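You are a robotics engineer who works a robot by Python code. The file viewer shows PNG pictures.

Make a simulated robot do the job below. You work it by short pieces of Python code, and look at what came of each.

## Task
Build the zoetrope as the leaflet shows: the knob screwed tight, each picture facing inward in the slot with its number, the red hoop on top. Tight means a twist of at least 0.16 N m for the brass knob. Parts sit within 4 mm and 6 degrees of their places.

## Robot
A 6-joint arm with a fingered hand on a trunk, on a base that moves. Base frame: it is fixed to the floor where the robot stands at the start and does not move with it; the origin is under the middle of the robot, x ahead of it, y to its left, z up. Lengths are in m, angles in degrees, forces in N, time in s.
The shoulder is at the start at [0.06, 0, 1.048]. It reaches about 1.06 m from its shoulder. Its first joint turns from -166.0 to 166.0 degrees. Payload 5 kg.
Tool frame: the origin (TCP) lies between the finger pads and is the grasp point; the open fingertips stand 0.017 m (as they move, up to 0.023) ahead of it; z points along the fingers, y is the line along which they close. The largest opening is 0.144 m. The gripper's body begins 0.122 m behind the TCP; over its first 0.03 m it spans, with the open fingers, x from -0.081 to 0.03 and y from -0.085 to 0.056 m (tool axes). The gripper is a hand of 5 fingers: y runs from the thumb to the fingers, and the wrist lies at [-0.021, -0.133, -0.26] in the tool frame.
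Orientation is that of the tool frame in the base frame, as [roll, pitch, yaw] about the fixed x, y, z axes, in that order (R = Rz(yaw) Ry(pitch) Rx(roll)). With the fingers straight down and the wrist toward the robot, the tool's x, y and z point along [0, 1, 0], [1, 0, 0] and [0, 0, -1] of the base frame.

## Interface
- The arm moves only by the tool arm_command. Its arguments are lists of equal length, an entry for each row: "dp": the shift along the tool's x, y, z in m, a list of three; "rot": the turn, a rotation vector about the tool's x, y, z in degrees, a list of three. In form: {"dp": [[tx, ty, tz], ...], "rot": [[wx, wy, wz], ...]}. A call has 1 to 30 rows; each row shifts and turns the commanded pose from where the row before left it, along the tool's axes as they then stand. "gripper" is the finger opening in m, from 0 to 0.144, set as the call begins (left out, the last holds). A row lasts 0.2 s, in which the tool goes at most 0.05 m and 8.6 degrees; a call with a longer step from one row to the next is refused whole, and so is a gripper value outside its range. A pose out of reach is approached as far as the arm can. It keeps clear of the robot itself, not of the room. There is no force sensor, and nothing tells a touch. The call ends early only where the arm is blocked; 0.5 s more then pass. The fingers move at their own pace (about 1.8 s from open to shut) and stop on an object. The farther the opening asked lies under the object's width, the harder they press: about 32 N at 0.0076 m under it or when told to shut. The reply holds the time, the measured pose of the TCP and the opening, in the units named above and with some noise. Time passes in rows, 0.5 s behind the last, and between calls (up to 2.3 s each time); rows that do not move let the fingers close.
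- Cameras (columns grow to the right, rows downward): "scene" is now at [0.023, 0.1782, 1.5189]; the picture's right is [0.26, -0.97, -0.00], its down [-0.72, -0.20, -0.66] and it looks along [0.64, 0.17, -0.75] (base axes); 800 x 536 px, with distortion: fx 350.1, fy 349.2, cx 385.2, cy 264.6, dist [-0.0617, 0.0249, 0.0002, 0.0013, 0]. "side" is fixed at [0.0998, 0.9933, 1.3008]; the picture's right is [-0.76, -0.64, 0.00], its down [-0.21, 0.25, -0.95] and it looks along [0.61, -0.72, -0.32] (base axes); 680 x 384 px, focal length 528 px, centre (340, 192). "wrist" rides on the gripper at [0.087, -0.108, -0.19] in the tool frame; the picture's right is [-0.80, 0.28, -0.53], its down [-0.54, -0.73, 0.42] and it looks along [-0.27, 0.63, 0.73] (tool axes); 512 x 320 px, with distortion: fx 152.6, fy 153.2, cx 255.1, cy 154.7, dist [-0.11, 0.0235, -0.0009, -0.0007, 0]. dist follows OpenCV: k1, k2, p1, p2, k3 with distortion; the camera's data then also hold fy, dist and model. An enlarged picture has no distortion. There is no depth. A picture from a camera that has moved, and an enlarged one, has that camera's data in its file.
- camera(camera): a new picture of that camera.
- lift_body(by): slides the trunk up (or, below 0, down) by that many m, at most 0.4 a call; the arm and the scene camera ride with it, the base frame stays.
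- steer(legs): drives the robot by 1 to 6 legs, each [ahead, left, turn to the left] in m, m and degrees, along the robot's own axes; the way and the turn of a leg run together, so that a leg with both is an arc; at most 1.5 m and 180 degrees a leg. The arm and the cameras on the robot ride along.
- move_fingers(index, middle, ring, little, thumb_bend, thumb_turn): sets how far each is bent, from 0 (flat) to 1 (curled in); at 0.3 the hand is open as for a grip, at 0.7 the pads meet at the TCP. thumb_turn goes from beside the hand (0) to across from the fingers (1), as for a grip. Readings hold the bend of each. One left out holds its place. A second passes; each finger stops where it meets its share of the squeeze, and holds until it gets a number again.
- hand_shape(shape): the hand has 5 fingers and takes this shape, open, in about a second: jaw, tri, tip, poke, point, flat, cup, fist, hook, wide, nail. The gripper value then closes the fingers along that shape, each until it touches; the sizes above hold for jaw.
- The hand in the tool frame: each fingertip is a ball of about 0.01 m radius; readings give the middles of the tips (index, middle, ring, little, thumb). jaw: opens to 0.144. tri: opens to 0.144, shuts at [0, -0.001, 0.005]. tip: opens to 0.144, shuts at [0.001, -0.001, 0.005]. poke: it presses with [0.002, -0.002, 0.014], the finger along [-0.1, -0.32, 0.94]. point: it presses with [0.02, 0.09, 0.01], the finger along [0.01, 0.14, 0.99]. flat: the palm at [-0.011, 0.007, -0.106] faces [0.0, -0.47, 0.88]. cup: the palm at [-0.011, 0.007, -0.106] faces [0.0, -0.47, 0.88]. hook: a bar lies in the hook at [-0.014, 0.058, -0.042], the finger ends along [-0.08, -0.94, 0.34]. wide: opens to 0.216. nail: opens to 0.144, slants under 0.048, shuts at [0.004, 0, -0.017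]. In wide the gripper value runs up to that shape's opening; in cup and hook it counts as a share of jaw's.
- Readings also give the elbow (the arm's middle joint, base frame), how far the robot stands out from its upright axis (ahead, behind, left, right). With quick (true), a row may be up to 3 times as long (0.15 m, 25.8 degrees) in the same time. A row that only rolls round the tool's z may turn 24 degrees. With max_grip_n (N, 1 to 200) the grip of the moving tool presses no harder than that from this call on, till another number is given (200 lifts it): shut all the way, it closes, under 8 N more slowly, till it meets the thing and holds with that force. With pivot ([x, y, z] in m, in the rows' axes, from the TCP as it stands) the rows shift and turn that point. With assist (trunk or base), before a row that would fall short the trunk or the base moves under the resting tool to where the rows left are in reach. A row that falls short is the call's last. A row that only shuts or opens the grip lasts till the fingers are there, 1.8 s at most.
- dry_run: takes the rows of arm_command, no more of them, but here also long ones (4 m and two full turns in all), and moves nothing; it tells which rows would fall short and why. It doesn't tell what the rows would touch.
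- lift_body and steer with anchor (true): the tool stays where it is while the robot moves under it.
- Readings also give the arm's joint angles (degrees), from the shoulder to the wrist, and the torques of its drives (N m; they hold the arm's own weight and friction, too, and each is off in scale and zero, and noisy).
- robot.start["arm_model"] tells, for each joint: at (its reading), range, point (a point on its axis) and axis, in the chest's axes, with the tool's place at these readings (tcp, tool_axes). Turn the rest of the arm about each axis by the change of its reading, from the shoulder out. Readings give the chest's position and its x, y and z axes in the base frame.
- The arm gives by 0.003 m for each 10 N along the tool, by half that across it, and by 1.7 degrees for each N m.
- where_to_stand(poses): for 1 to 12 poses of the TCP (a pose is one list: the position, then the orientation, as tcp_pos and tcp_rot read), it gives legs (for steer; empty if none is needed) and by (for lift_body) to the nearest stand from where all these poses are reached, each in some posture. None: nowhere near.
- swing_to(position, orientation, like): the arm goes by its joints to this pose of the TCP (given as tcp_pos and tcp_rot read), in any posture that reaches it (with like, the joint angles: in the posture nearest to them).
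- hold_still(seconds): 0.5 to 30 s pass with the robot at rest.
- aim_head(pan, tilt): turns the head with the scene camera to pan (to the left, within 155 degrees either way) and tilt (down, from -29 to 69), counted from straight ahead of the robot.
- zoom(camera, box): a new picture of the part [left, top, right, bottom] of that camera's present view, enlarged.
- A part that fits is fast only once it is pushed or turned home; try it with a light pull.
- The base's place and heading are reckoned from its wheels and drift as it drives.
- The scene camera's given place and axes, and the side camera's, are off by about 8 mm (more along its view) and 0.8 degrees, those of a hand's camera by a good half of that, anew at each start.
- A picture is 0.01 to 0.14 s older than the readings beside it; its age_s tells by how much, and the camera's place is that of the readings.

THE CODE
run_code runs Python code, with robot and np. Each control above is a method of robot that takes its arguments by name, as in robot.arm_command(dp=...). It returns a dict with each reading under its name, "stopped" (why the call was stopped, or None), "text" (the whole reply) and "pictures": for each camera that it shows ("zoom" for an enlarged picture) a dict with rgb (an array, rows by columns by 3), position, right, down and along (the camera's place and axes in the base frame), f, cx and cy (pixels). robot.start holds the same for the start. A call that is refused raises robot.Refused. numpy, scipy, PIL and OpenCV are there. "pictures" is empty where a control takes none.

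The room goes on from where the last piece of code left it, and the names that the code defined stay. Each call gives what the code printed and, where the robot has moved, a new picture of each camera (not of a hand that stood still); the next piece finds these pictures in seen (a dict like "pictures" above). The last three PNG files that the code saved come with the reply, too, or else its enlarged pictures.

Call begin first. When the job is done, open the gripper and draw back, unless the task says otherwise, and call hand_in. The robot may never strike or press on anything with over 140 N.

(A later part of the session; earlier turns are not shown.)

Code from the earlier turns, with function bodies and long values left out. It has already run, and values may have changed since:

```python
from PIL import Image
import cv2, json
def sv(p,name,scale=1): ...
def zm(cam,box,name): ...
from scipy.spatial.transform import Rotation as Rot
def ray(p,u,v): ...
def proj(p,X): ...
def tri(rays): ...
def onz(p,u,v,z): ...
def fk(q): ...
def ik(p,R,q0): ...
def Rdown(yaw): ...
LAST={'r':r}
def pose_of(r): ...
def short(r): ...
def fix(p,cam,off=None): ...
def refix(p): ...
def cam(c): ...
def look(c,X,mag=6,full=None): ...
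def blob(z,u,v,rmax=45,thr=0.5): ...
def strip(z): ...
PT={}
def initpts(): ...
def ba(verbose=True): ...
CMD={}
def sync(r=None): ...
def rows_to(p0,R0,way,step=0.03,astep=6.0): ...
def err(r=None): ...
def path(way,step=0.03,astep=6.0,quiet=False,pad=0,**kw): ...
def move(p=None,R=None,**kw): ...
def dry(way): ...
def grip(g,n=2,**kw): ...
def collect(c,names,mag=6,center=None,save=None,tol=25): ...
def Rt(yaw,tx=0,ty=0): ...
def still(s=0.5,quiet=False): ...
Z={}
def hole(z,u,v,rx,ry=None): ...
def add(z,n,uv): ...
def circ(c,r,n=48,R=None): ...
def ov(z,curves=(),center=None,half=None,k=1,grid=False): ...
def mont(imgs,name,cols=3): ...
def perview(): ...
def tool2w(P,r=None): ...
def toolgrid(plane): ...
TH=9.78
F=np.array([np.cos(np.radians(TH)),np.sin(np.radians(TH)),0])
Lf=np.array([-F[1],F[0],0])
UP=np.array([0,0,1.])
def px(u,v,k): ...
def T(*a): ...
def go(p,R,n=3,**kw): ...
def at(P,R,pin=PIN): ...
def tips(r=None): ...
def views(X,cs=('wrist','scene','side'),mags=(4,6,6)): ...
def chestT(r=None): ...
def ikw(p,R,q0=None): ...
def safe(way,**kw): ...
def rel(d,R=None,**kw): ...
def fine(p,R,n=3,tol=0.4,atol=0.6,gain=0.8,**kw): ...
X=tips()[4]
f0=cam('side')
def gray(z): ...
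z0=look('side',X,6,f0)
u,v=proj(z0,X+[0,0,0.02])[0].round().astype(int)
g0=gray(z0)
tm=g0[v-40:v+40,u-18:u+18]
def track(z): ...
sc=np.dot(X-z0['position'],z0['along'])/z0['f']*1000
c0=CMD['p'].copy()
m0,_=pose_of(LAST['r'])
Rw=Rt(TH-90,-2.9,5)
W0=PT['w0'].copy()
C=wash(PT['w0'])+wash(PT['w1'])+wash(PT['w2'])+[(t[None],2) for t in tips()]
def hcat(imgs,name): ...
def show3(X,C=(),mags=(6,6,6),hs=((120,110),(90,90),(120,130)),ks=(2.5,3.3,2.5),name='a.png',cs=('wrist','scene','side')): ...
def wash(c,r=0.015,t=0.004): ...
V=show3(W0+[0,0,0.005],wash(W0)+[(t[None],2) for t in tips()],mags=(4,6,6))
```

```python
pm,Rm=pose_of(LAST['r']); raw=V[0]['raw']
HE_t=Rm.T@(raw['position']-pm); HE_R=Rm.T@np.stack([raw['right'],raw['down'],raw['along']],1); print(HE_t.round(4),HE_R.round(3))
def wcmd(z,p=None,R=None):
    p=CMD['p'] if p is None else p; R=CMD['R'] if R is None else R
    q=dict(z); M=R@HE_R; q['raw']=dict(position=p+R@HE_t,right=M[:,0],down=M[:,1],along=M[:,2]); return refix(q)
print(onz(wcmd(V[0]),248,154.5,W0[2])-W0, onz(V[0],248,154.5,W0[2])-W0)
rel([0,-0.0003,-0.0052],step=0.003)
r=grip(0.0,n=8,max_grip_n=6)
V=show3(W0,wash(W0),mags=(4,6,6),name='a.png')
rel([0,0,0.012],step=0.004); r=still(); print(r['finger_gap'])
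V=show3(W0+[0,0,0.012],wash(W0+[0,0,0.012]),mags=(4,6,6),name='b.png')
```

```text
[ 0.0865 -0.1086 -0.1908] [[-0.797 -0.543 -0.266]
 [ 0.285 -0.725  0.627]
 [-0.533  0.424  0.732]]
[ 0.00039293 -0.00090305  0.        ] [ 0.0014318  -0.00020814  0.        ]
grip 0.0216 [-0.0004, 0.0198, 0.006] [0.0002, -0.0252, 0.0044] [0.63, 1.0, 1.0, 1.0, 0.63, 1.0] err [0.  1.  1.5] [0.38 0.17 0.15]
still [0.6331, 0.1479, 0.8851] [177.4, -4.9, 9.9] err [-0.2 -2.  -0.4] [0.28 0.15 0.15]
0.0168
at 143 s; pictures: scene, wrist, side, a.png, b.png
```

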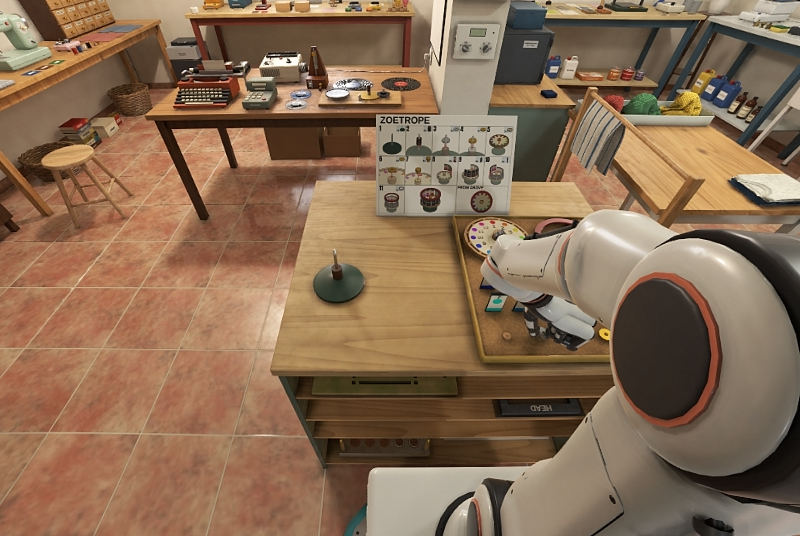

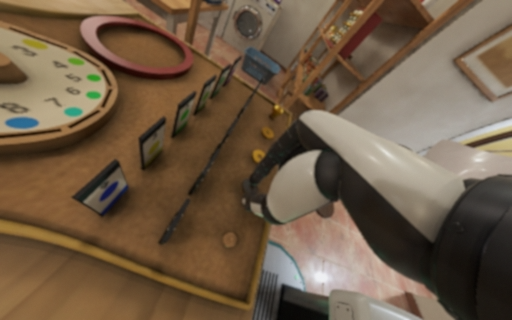

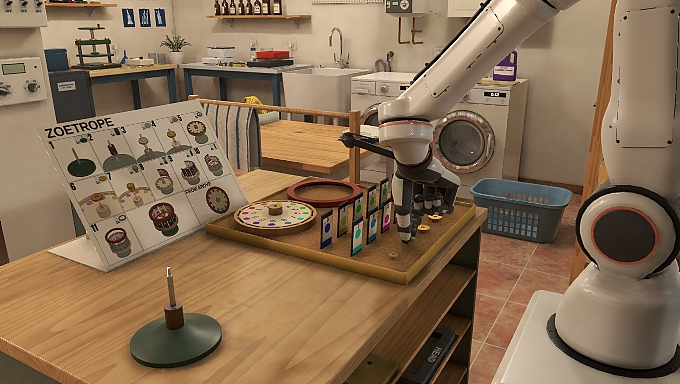

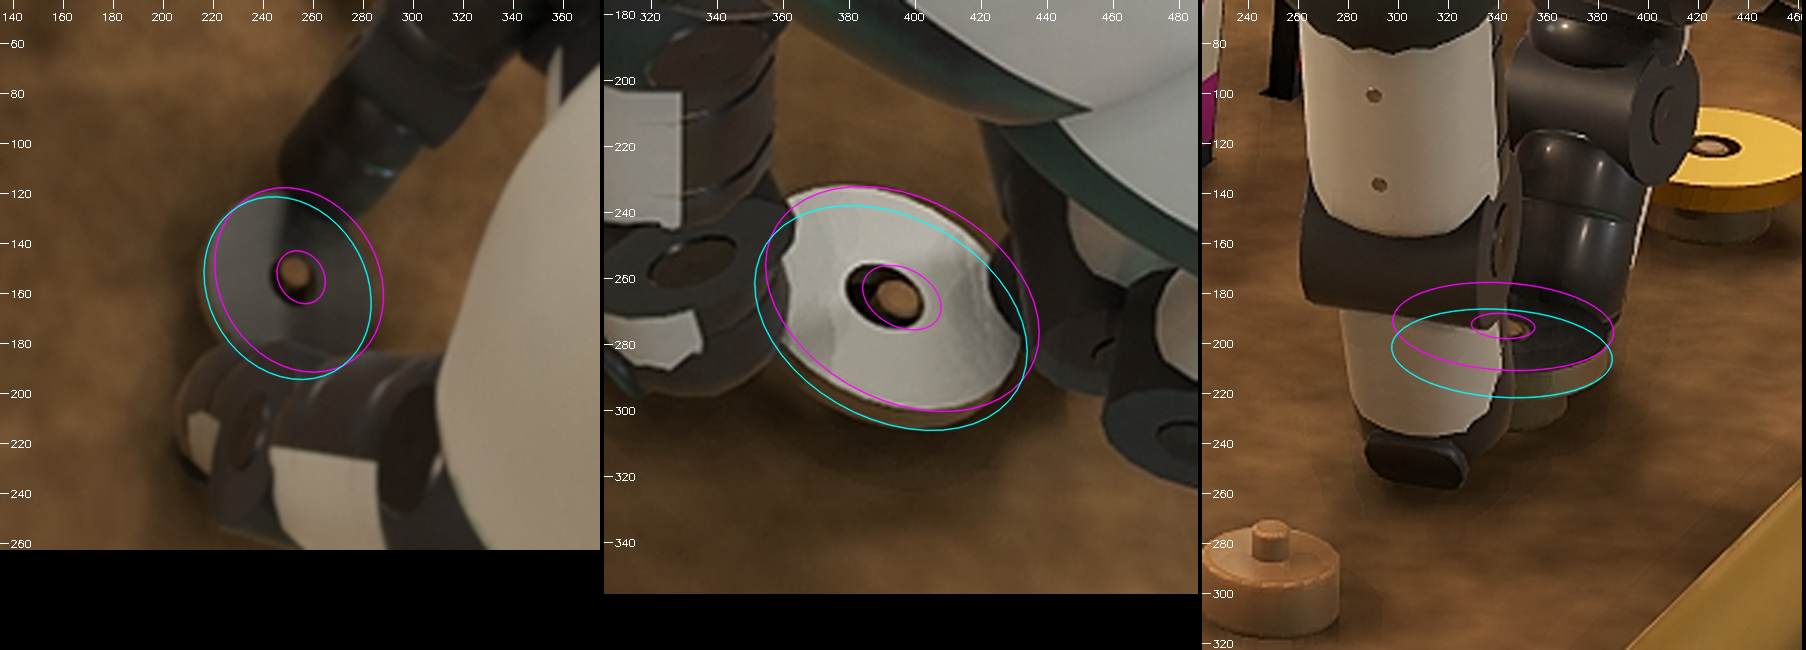

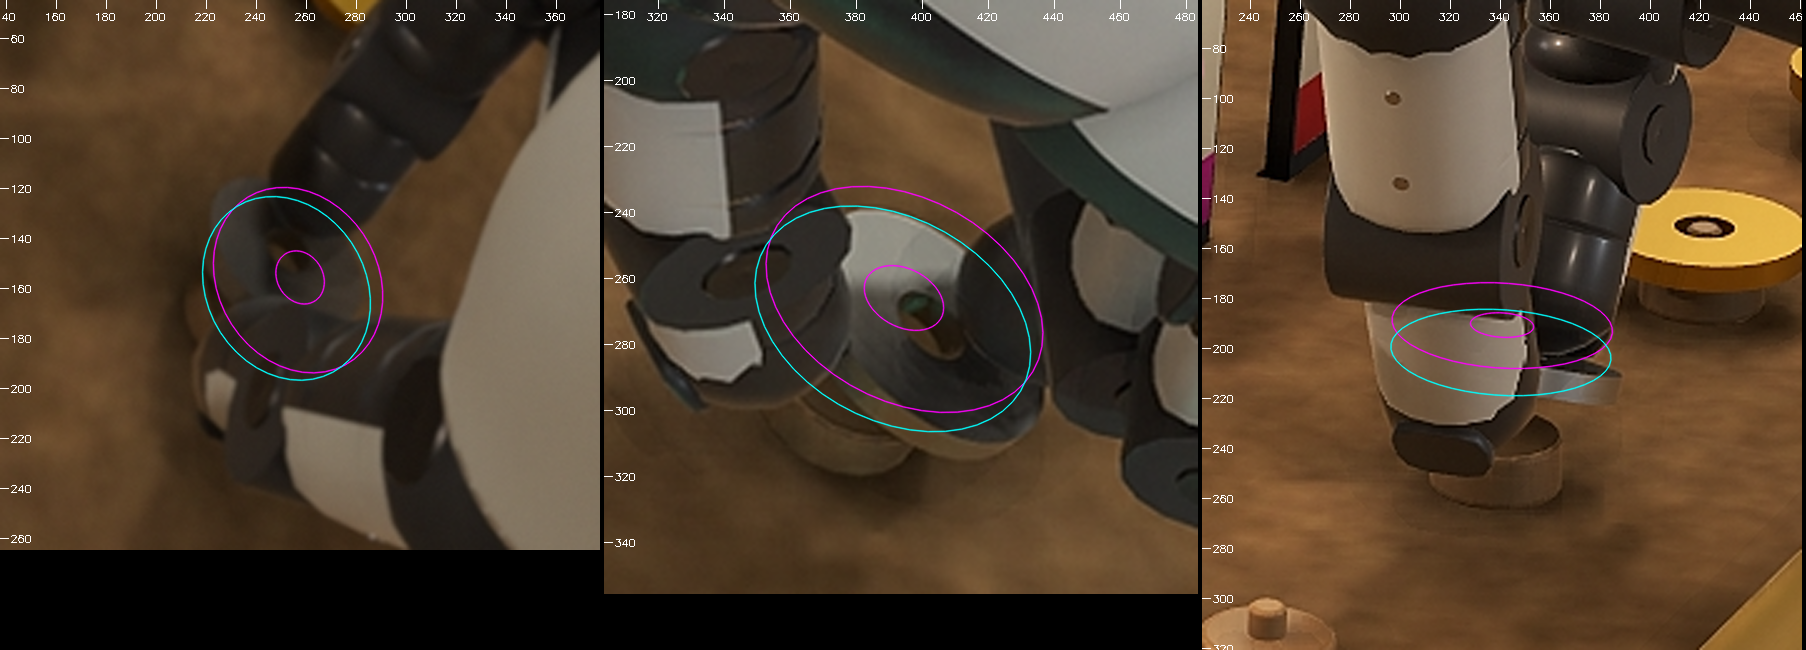

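```python
print(LAST['r']['fingertips'],tips()[[0,4]].round(4))
X=W0+[0,0,0.008]
V=views(X,mags=(6,6,6)); C=[circ(W0-[0,0,0.004],0.009),circ(W0,0.0025)]
mont([ov(V[0],C,X,(110,100),4,True)],'a.png');mont([ov(V[1],C,X,(80,70),6,True)],'b.png');mont([ov(V[2],C,X,(80,70),6,True)],'c.png')
```

```text
[[0.0008, 0.0155, 0.0049], [-0.0113, -0.0052, -0.0768], [-0.0343, -0.008, -0.0872], [-0.0527, -0.0095, -0.0953], [0.0004, -0.0189, 0.0044]] [[0.6369 0.1326 0.881 ]
 [0.6307 0.1664 0.8799]]
at 143 s; pictures: a.png, b.png, c.png
```

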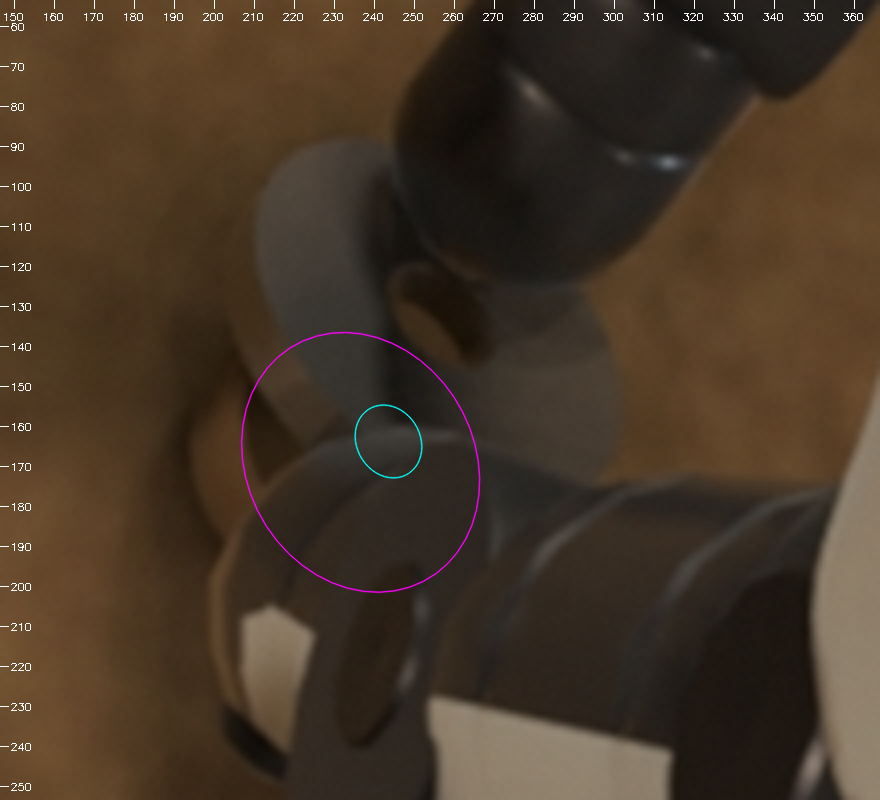

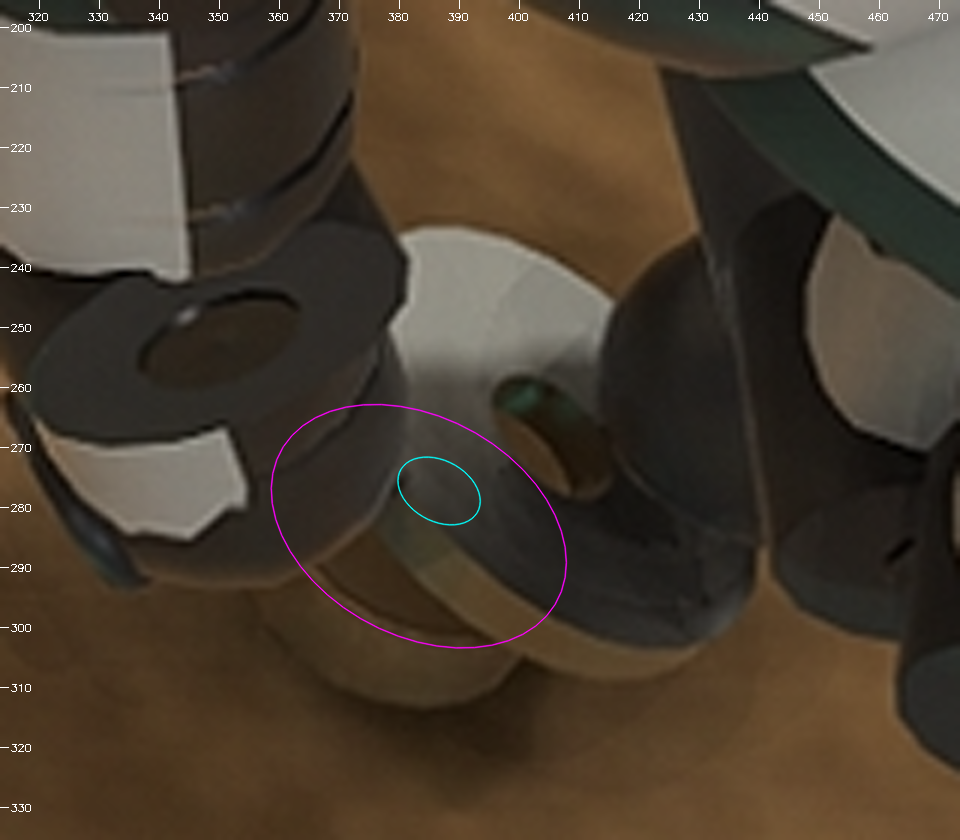

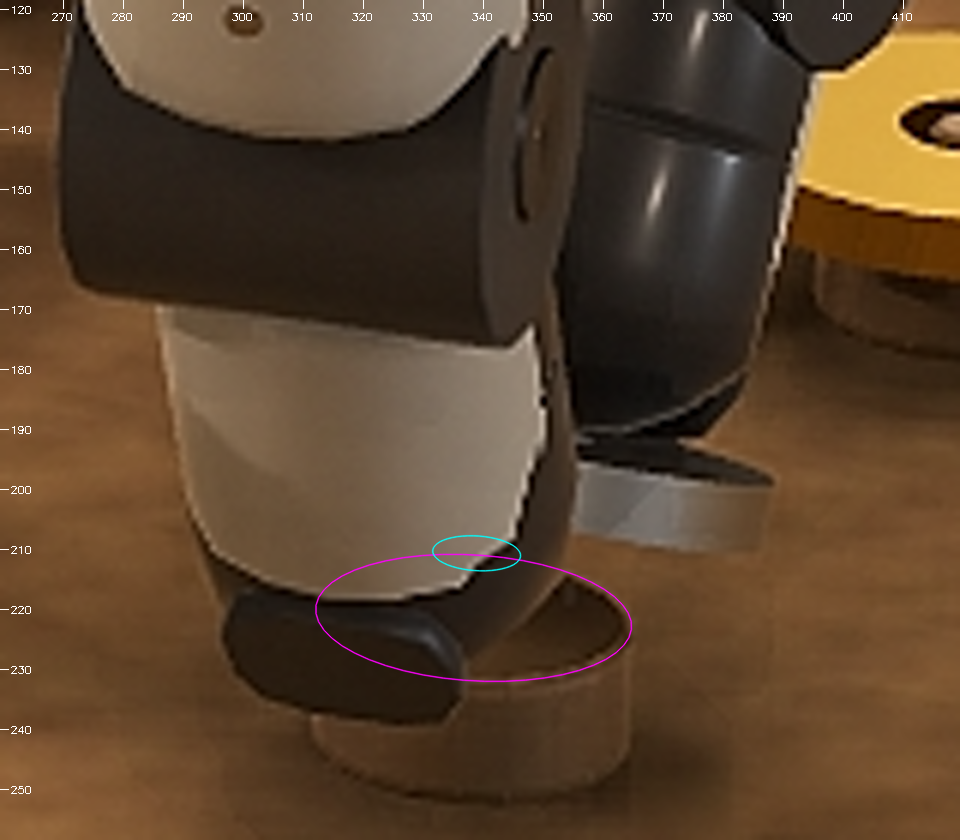

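```python
X,e=T((wcmd(V[0]),(257,132)),(V[1],(405.5,268))); print(X-W0,e)
def Rn(a,b=0): # tilt about F by a, about L by b
    return Rot.from_rotvec(np.radians(a)*F+np.radians(b)*Lf).as_matrix()
best=[]
for a in (20,):
    R=Rn(a); C=[circ(X,0.015,R=R),circ(X-R@UP*0.004,0.015,R=R),circ(X,0.0043,R=R)]
    hcat([ov(wcmd(V[0]),C,X,(80,70),4),ov(V[1],C,X,(70,70),4),ov(V[2],C,X,(70,70),4)],'a.png')
```

```text
[ 0.00186457 -0.00577035  0.00541294] [0.37 0.37]
at 143 s; pictures: a.png
```

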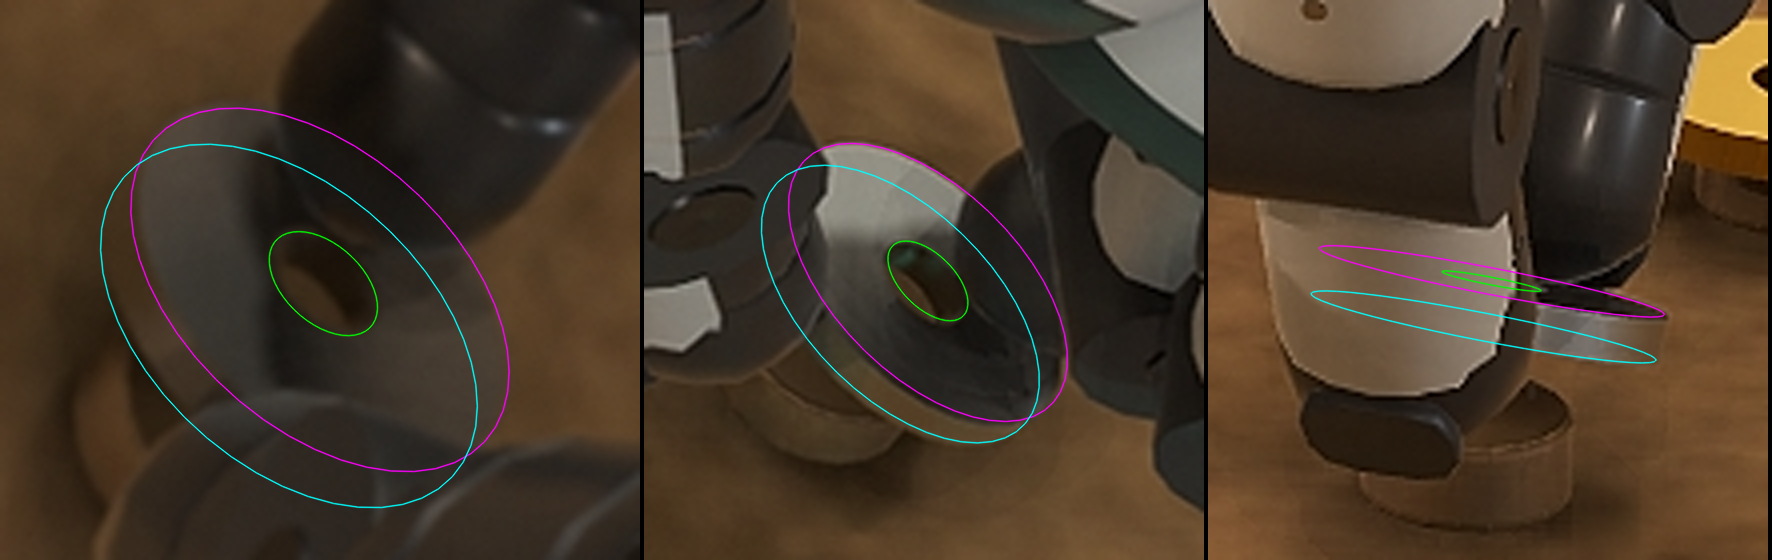

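```python
Xm=X-Rn(20)@UP*0.002
dR=Rn(-12); newR=dR@CMD['R']; newp=Xm+dR@(CMD['p']-Xm)
sh=np.r_[W0[:2]-Xm[:2],0]
move(newp+sh+[0,0,0.001],newR,step=0.002,astep=3)
Xn=Xm+sh+[0,0,0.001]+Rn(8)@UP*0.002
C=[circ(Xn,0.015,R=Rn(8)),circ(Xn,0.0043,R=Rn(8)),circ(W0,0.0025)]
V=show3(Xn,C,hs=((80,70),)*3,ks=(3.8,)*3); print(LAST['r']['finger_gap'],tips()[[0,4]])
```

```text
t=144.8 tcp=[0.6326, 0.1576, 0.8832] rot=[165.0, -4.8, 11.0] gap=0.0169 q=[-2.2, 3.5, 0.0, 138.7, -85.5, 70.2, 121.5] stop=None trunk=1.0487 err [ 1.5  0.2 -2. ] [-0.07  0.08  0.17]
0.0169 [[0.63654055 0.14182194 0.88254813]
 [0.63047607 0.17462472 0.87412378]]
at 145 s; pictures: scene, wrist, side, a.png
```

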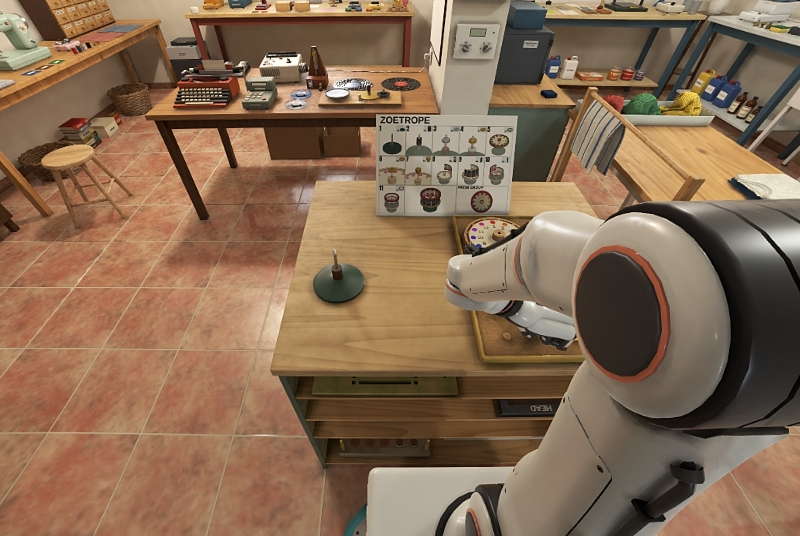

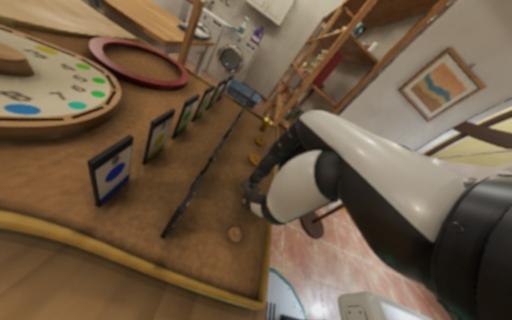

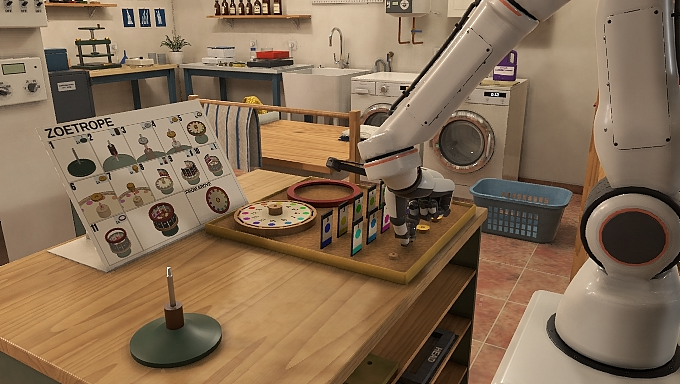

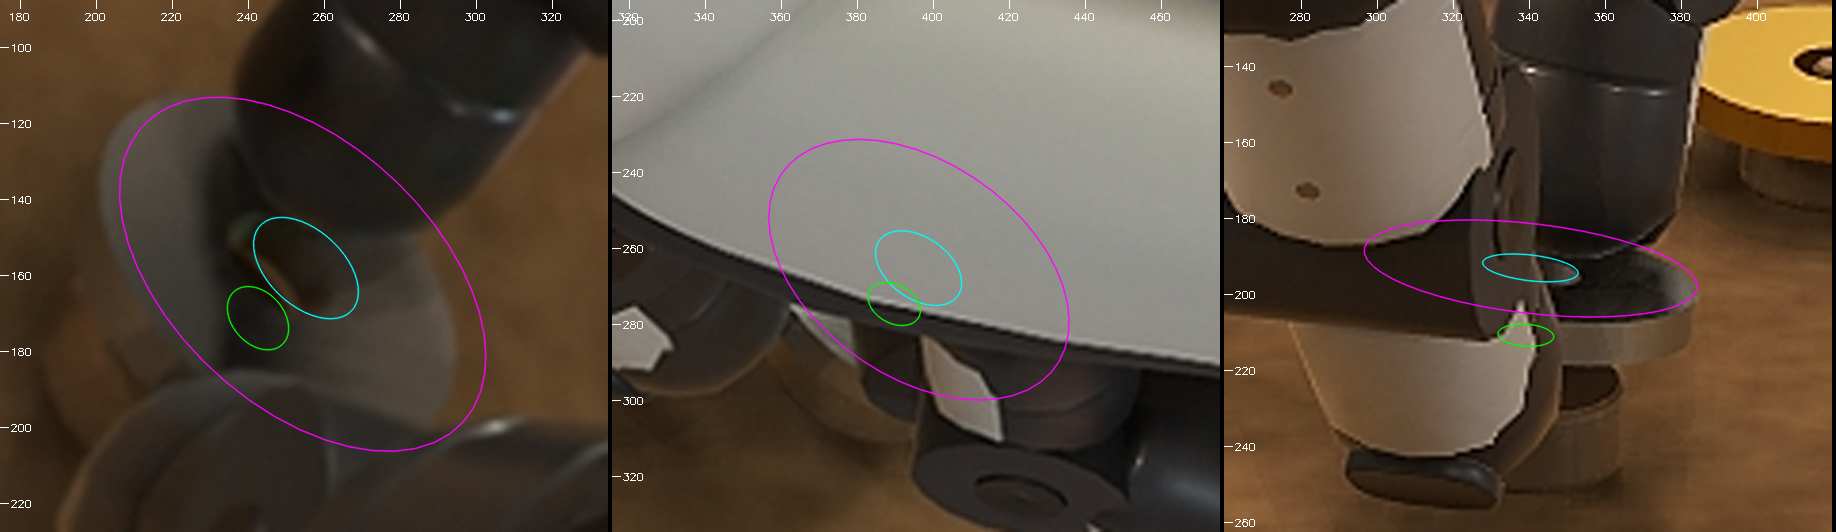

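```python
rel([0,0,-0.005],step=0.002); grip(0.044,n=4)
move(at(W0+[0,0,0.025],Rw),Rw,step=0.008,astep=3)
V=show3(W0,wash(W0),mags=(4,6,6))
```

```text
grip 0.0449 [0.0002, 0.0323, 0.0046] [0.0002, -0.0326, 0.0038] [0.57, 0.93, 0.95, 0.96, 0.58, 1.0] err [ 0.2 -0.1  2.2] [ 0.14  0.02 -0.01]
t=149.1 tcp=[0.6342, 0.1486, 0.8985] rot=[177.4, -4.8, 10.0] gap=0.0466 q=[7.5, -2.7, 0.0, 136.1, -69.6, 59.4, 105.5] stop=None trunk=1.0487 err [ 0.9 -0.9 -1.2] [0.26 0.25 0.25]
at 149 s; pictures: scene, wrist, side, a.png
```

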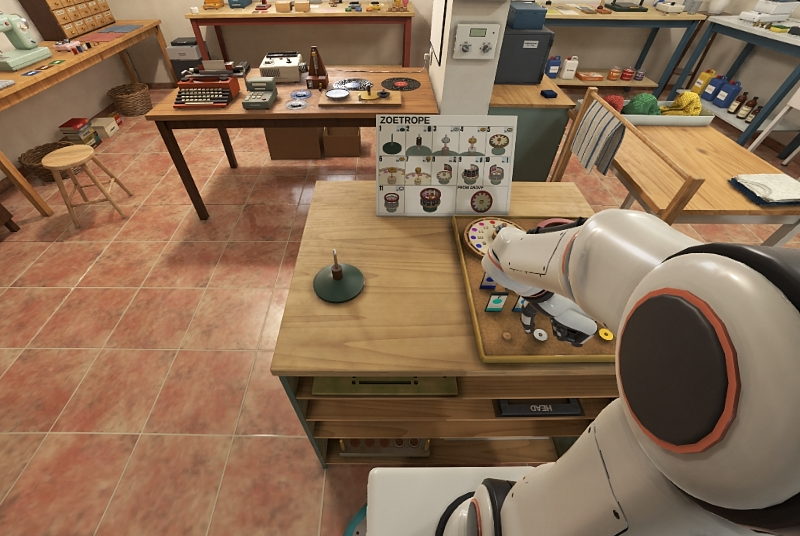

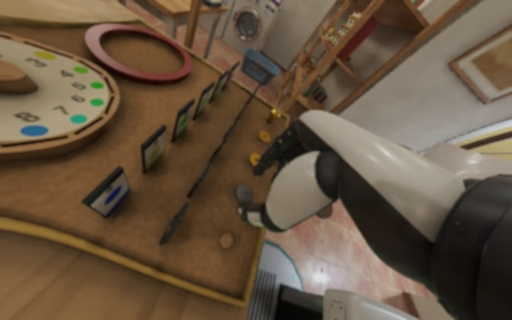

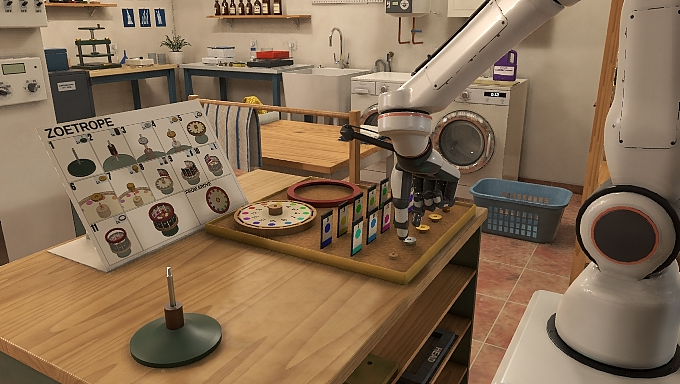

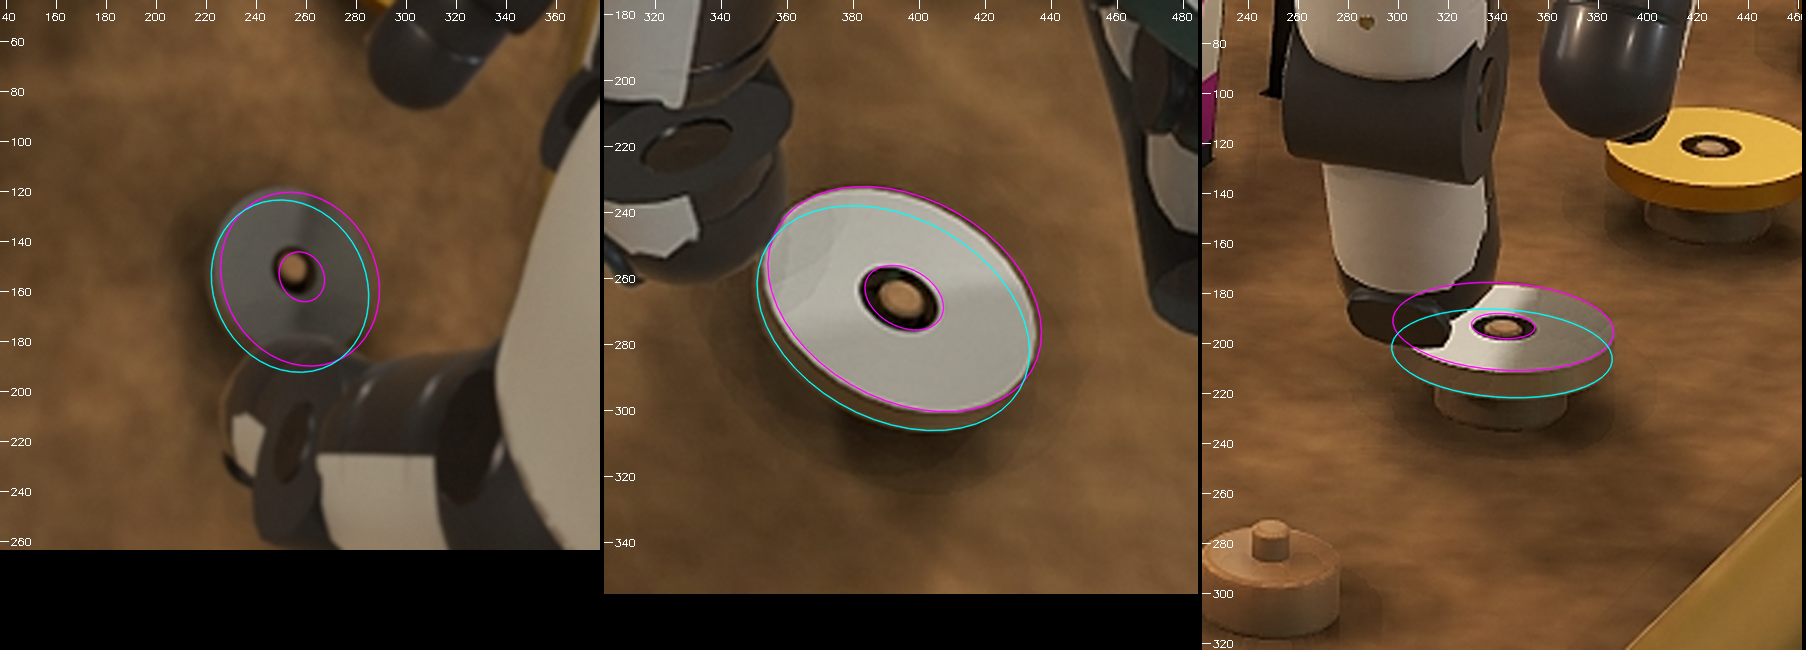

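```python
def sph(z,c,r):
    d=c-refix(z)['position']; d/=np.linalg.norm(d); a=np.cross(d,[0,0,1.]);a/=np.linalg.norm(a);b=np.cross(d,a)
    return circ(c,r,R=np.stack([a,b,d],1))
def cmd2w(P): return np.atleast_2d(P)@CMD['R'].T+CMD['p']
grip(0.03)
ft=np.array(LAST['r']['fingertips'])[[0,4]]; print(ft)
B=cmd2w(ft); X=B.mean(0)
V=views(X); V[0]=wcmd(V[0])
hcat([ov(z,[sph(z,B[0],0.009),sph(z,B[1],0.010)],X,h,k,True) for z,h,k in zip(V,((110,150),(120,90),(90,90)),(2.5,3,3.4))],'a.png')
```

```text
grip 0.031 [-0.0005, 0.0251, 0.0054] [0.0004, -0.0261, 0.0036] [0.61, 0.93, 0.95, 0.96, 0.62, 1.0] err [ 1.  -1.2 -1.1] [0.06 0.21 0.13]
[[-0.0005  0.0251  0.0054]
 [ 0.0004 -0.0261  0.0036]]
at 151 s; pictures: scene, wrist, side, a.png
```

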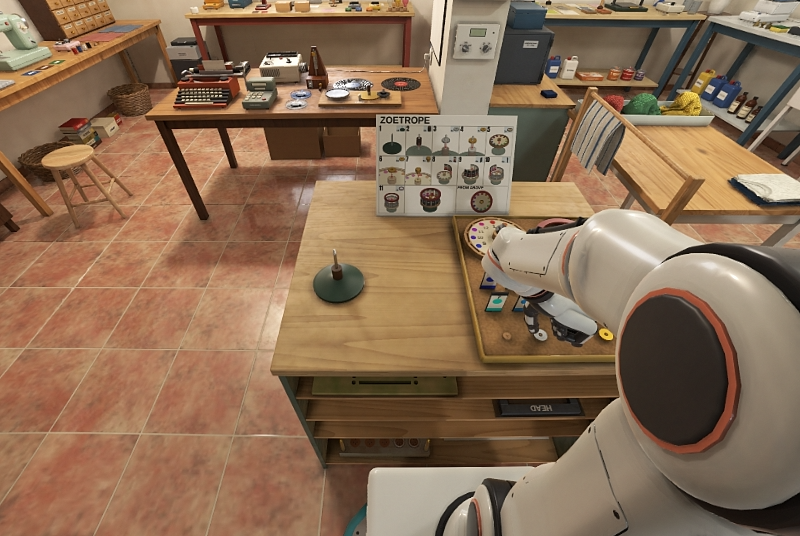

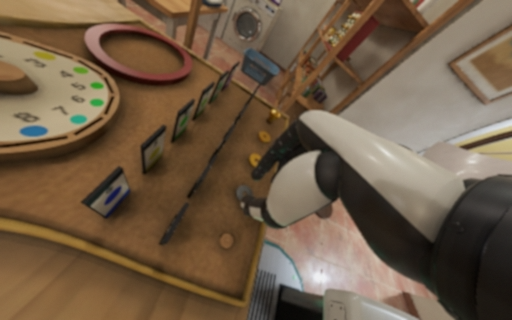

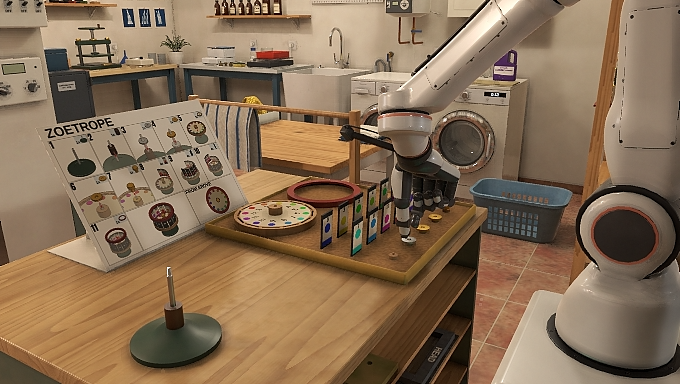

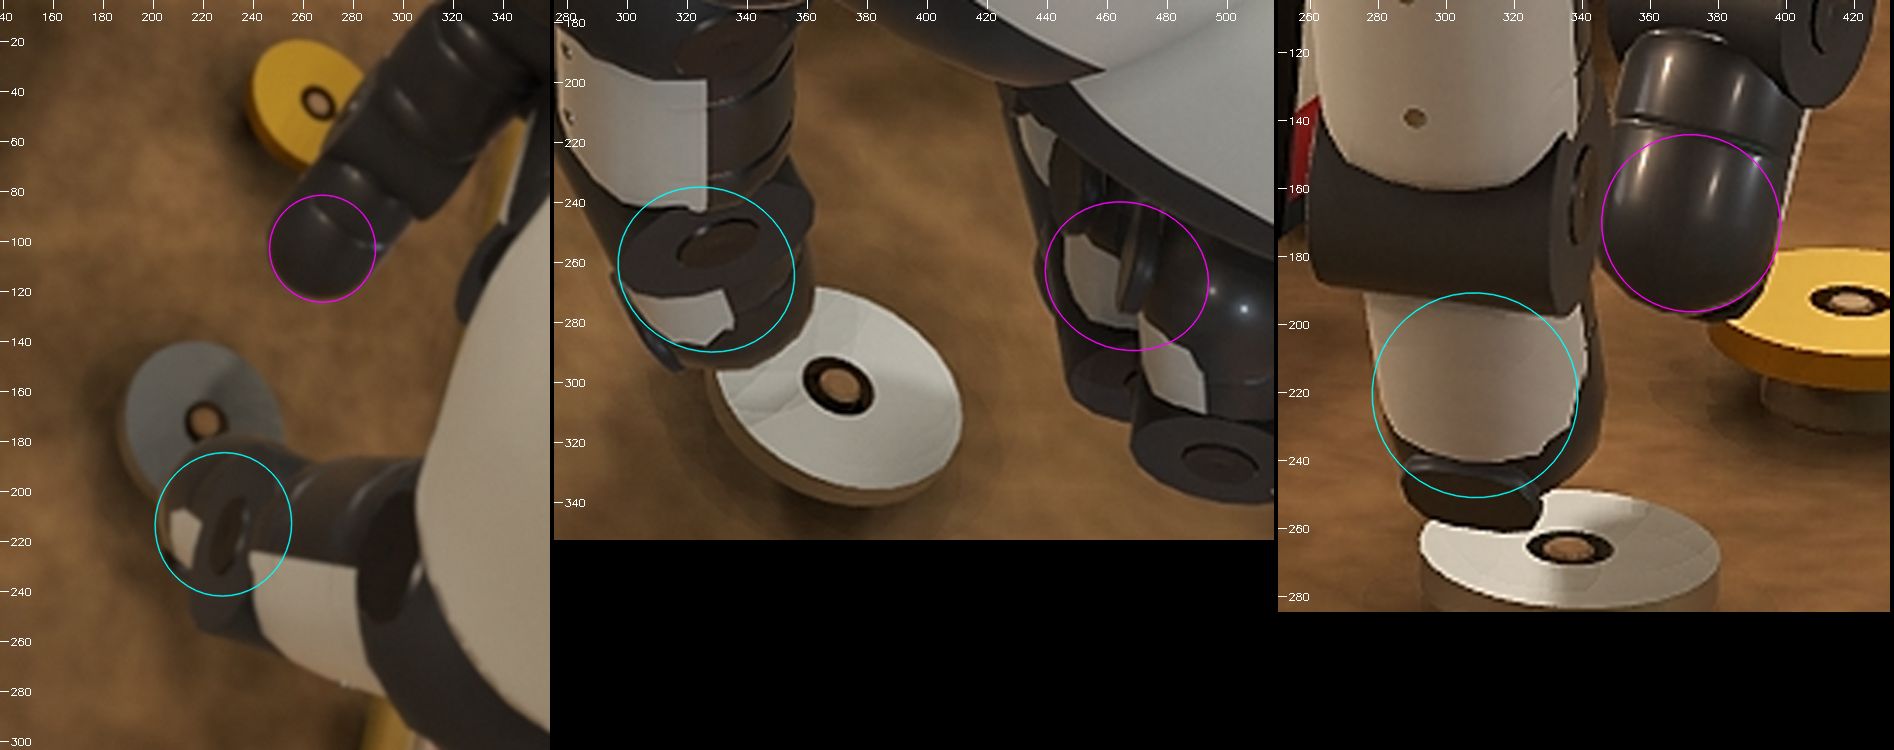

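```python
grip(0.042)
Rw=Rt(TH-90,-2.0,5)
PW=np.array([0.0,-0.002,0.0048])
move(at(W0+[0,0,-0.003],Rw,PW),Rw,step=0.005,pad=1)
r=grip(0.0,n=8,max_grip_n=4)
V=show3(W0,wash(W0),mags=(4,6,6),name='a.png')
rel([0,0,0.008],step=0.002); r=still(1.5); print(r['finger_gap'],r['fingertips'])
V=show3(W0+[0,0,0.008],wash(W0+[0,0,0.008]),mags=(4,6,6),name='b.png')
```

```text
grip 0.0404 [0.0008, 0.0305, 0.006] [-0.0002, -0.0323, 0.0042] [0.58, 0.93, 0.95, 0.96, 0.59, 1.0] err [ 1.  -1.1 -1.1] [0.06 0.21 0.13]
t=153.1 tcp=[0.6341, 0.1488, 0.8729] rot=[178.5, -5.1, 9.9] gap=0.0409 q=[8.6, 0.1, 0.0, 137.1, -70.3, 55.0, 109.8] stop=None trunk=1.0488 err [0.4 0.4 1.5] [ 0.51 -0.01  0.16]
grip 0.0184 [0.0008, 0.0182, 0.0058] [-0.0007, -0.0277, 0.005] [0.64, 0.98, 1.0, 1.0, 0.64, 1.0] err [1.  0.1 3.6] [0.61 0.   0.27]
still [0.6355, 0.1476, 0.88] [178.1, -5.0, 9.8] err [ 1.8 -0.8  0.6] [0.1  0.02 0.03]
0.0174 [[0.0014, 0.0135, 0.0047], [-0.0118, -0.0051, -0.0779], [-0.0351, -0.0081, -0.0876], [-0.0521, -0.0095, -0.0963], [-0.0006, -0.0213, 0.0038]]
at 158 s; pictures: scene, wrist, side, a.png, b.png
```

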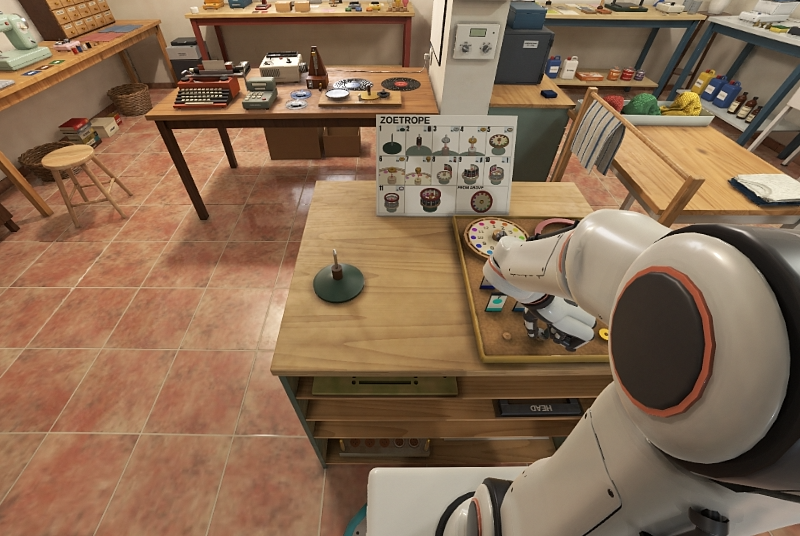

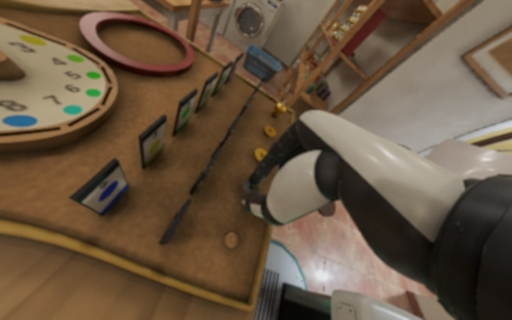

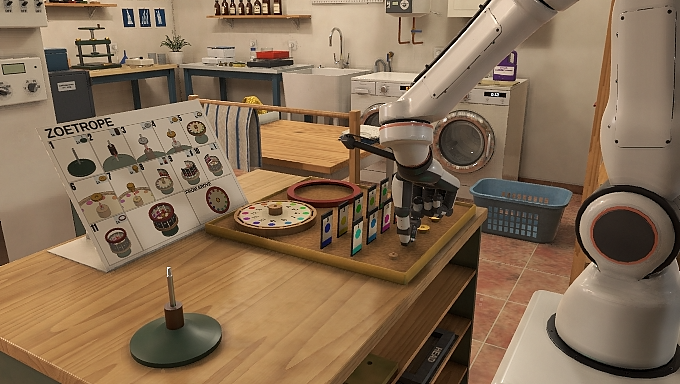

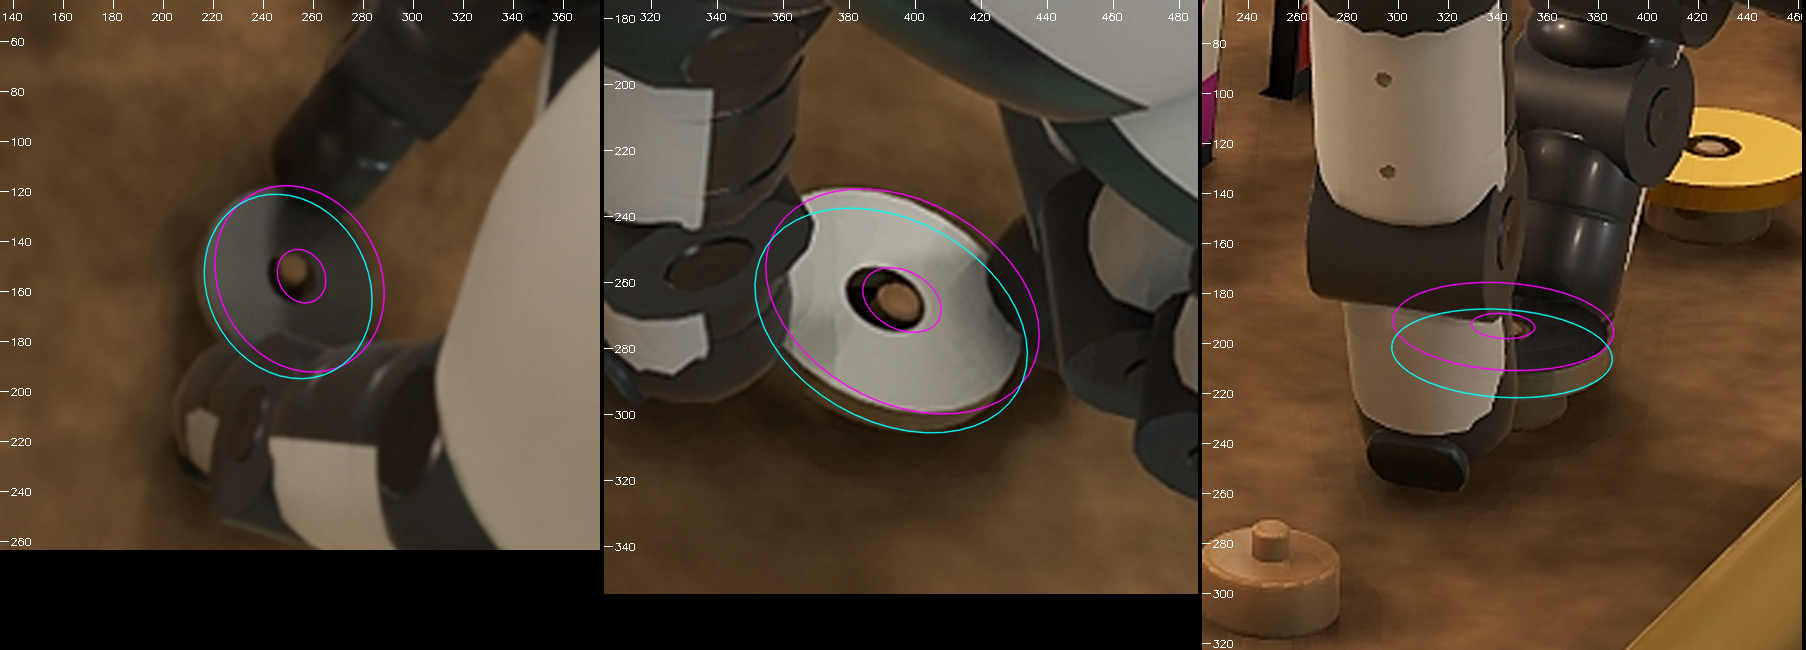

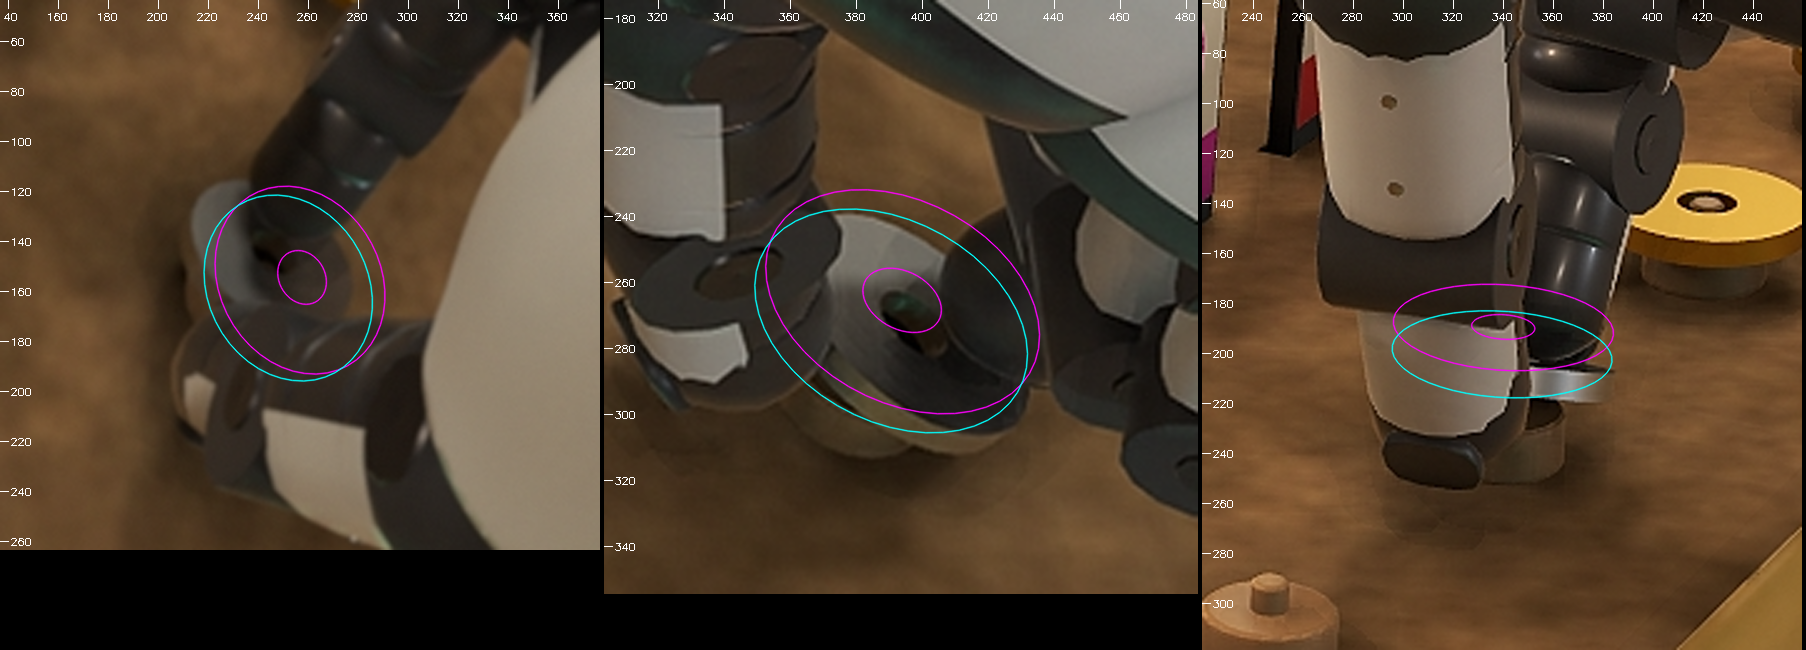

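```python
V=views(W0+[0,0,0.005],mags=(6,6,6)); V[0]=wcmd(V[0])
X=W0+[0.0025,-0.003,0.002]
R=Rn(20); C=[circ(X,0.015,R=R),circ(X-R@UP*0.004,0.015,R=R),circ(X,0.0043,R=R)]
hcat([ov(V[0],C,X,(80,70),4,True),ov(V[1],C,X,(70,70),4,True),ov(V[2],C,X,(70,70),4,True)],'a.png')
```

```text
at 158 s; pictures: a.png
```

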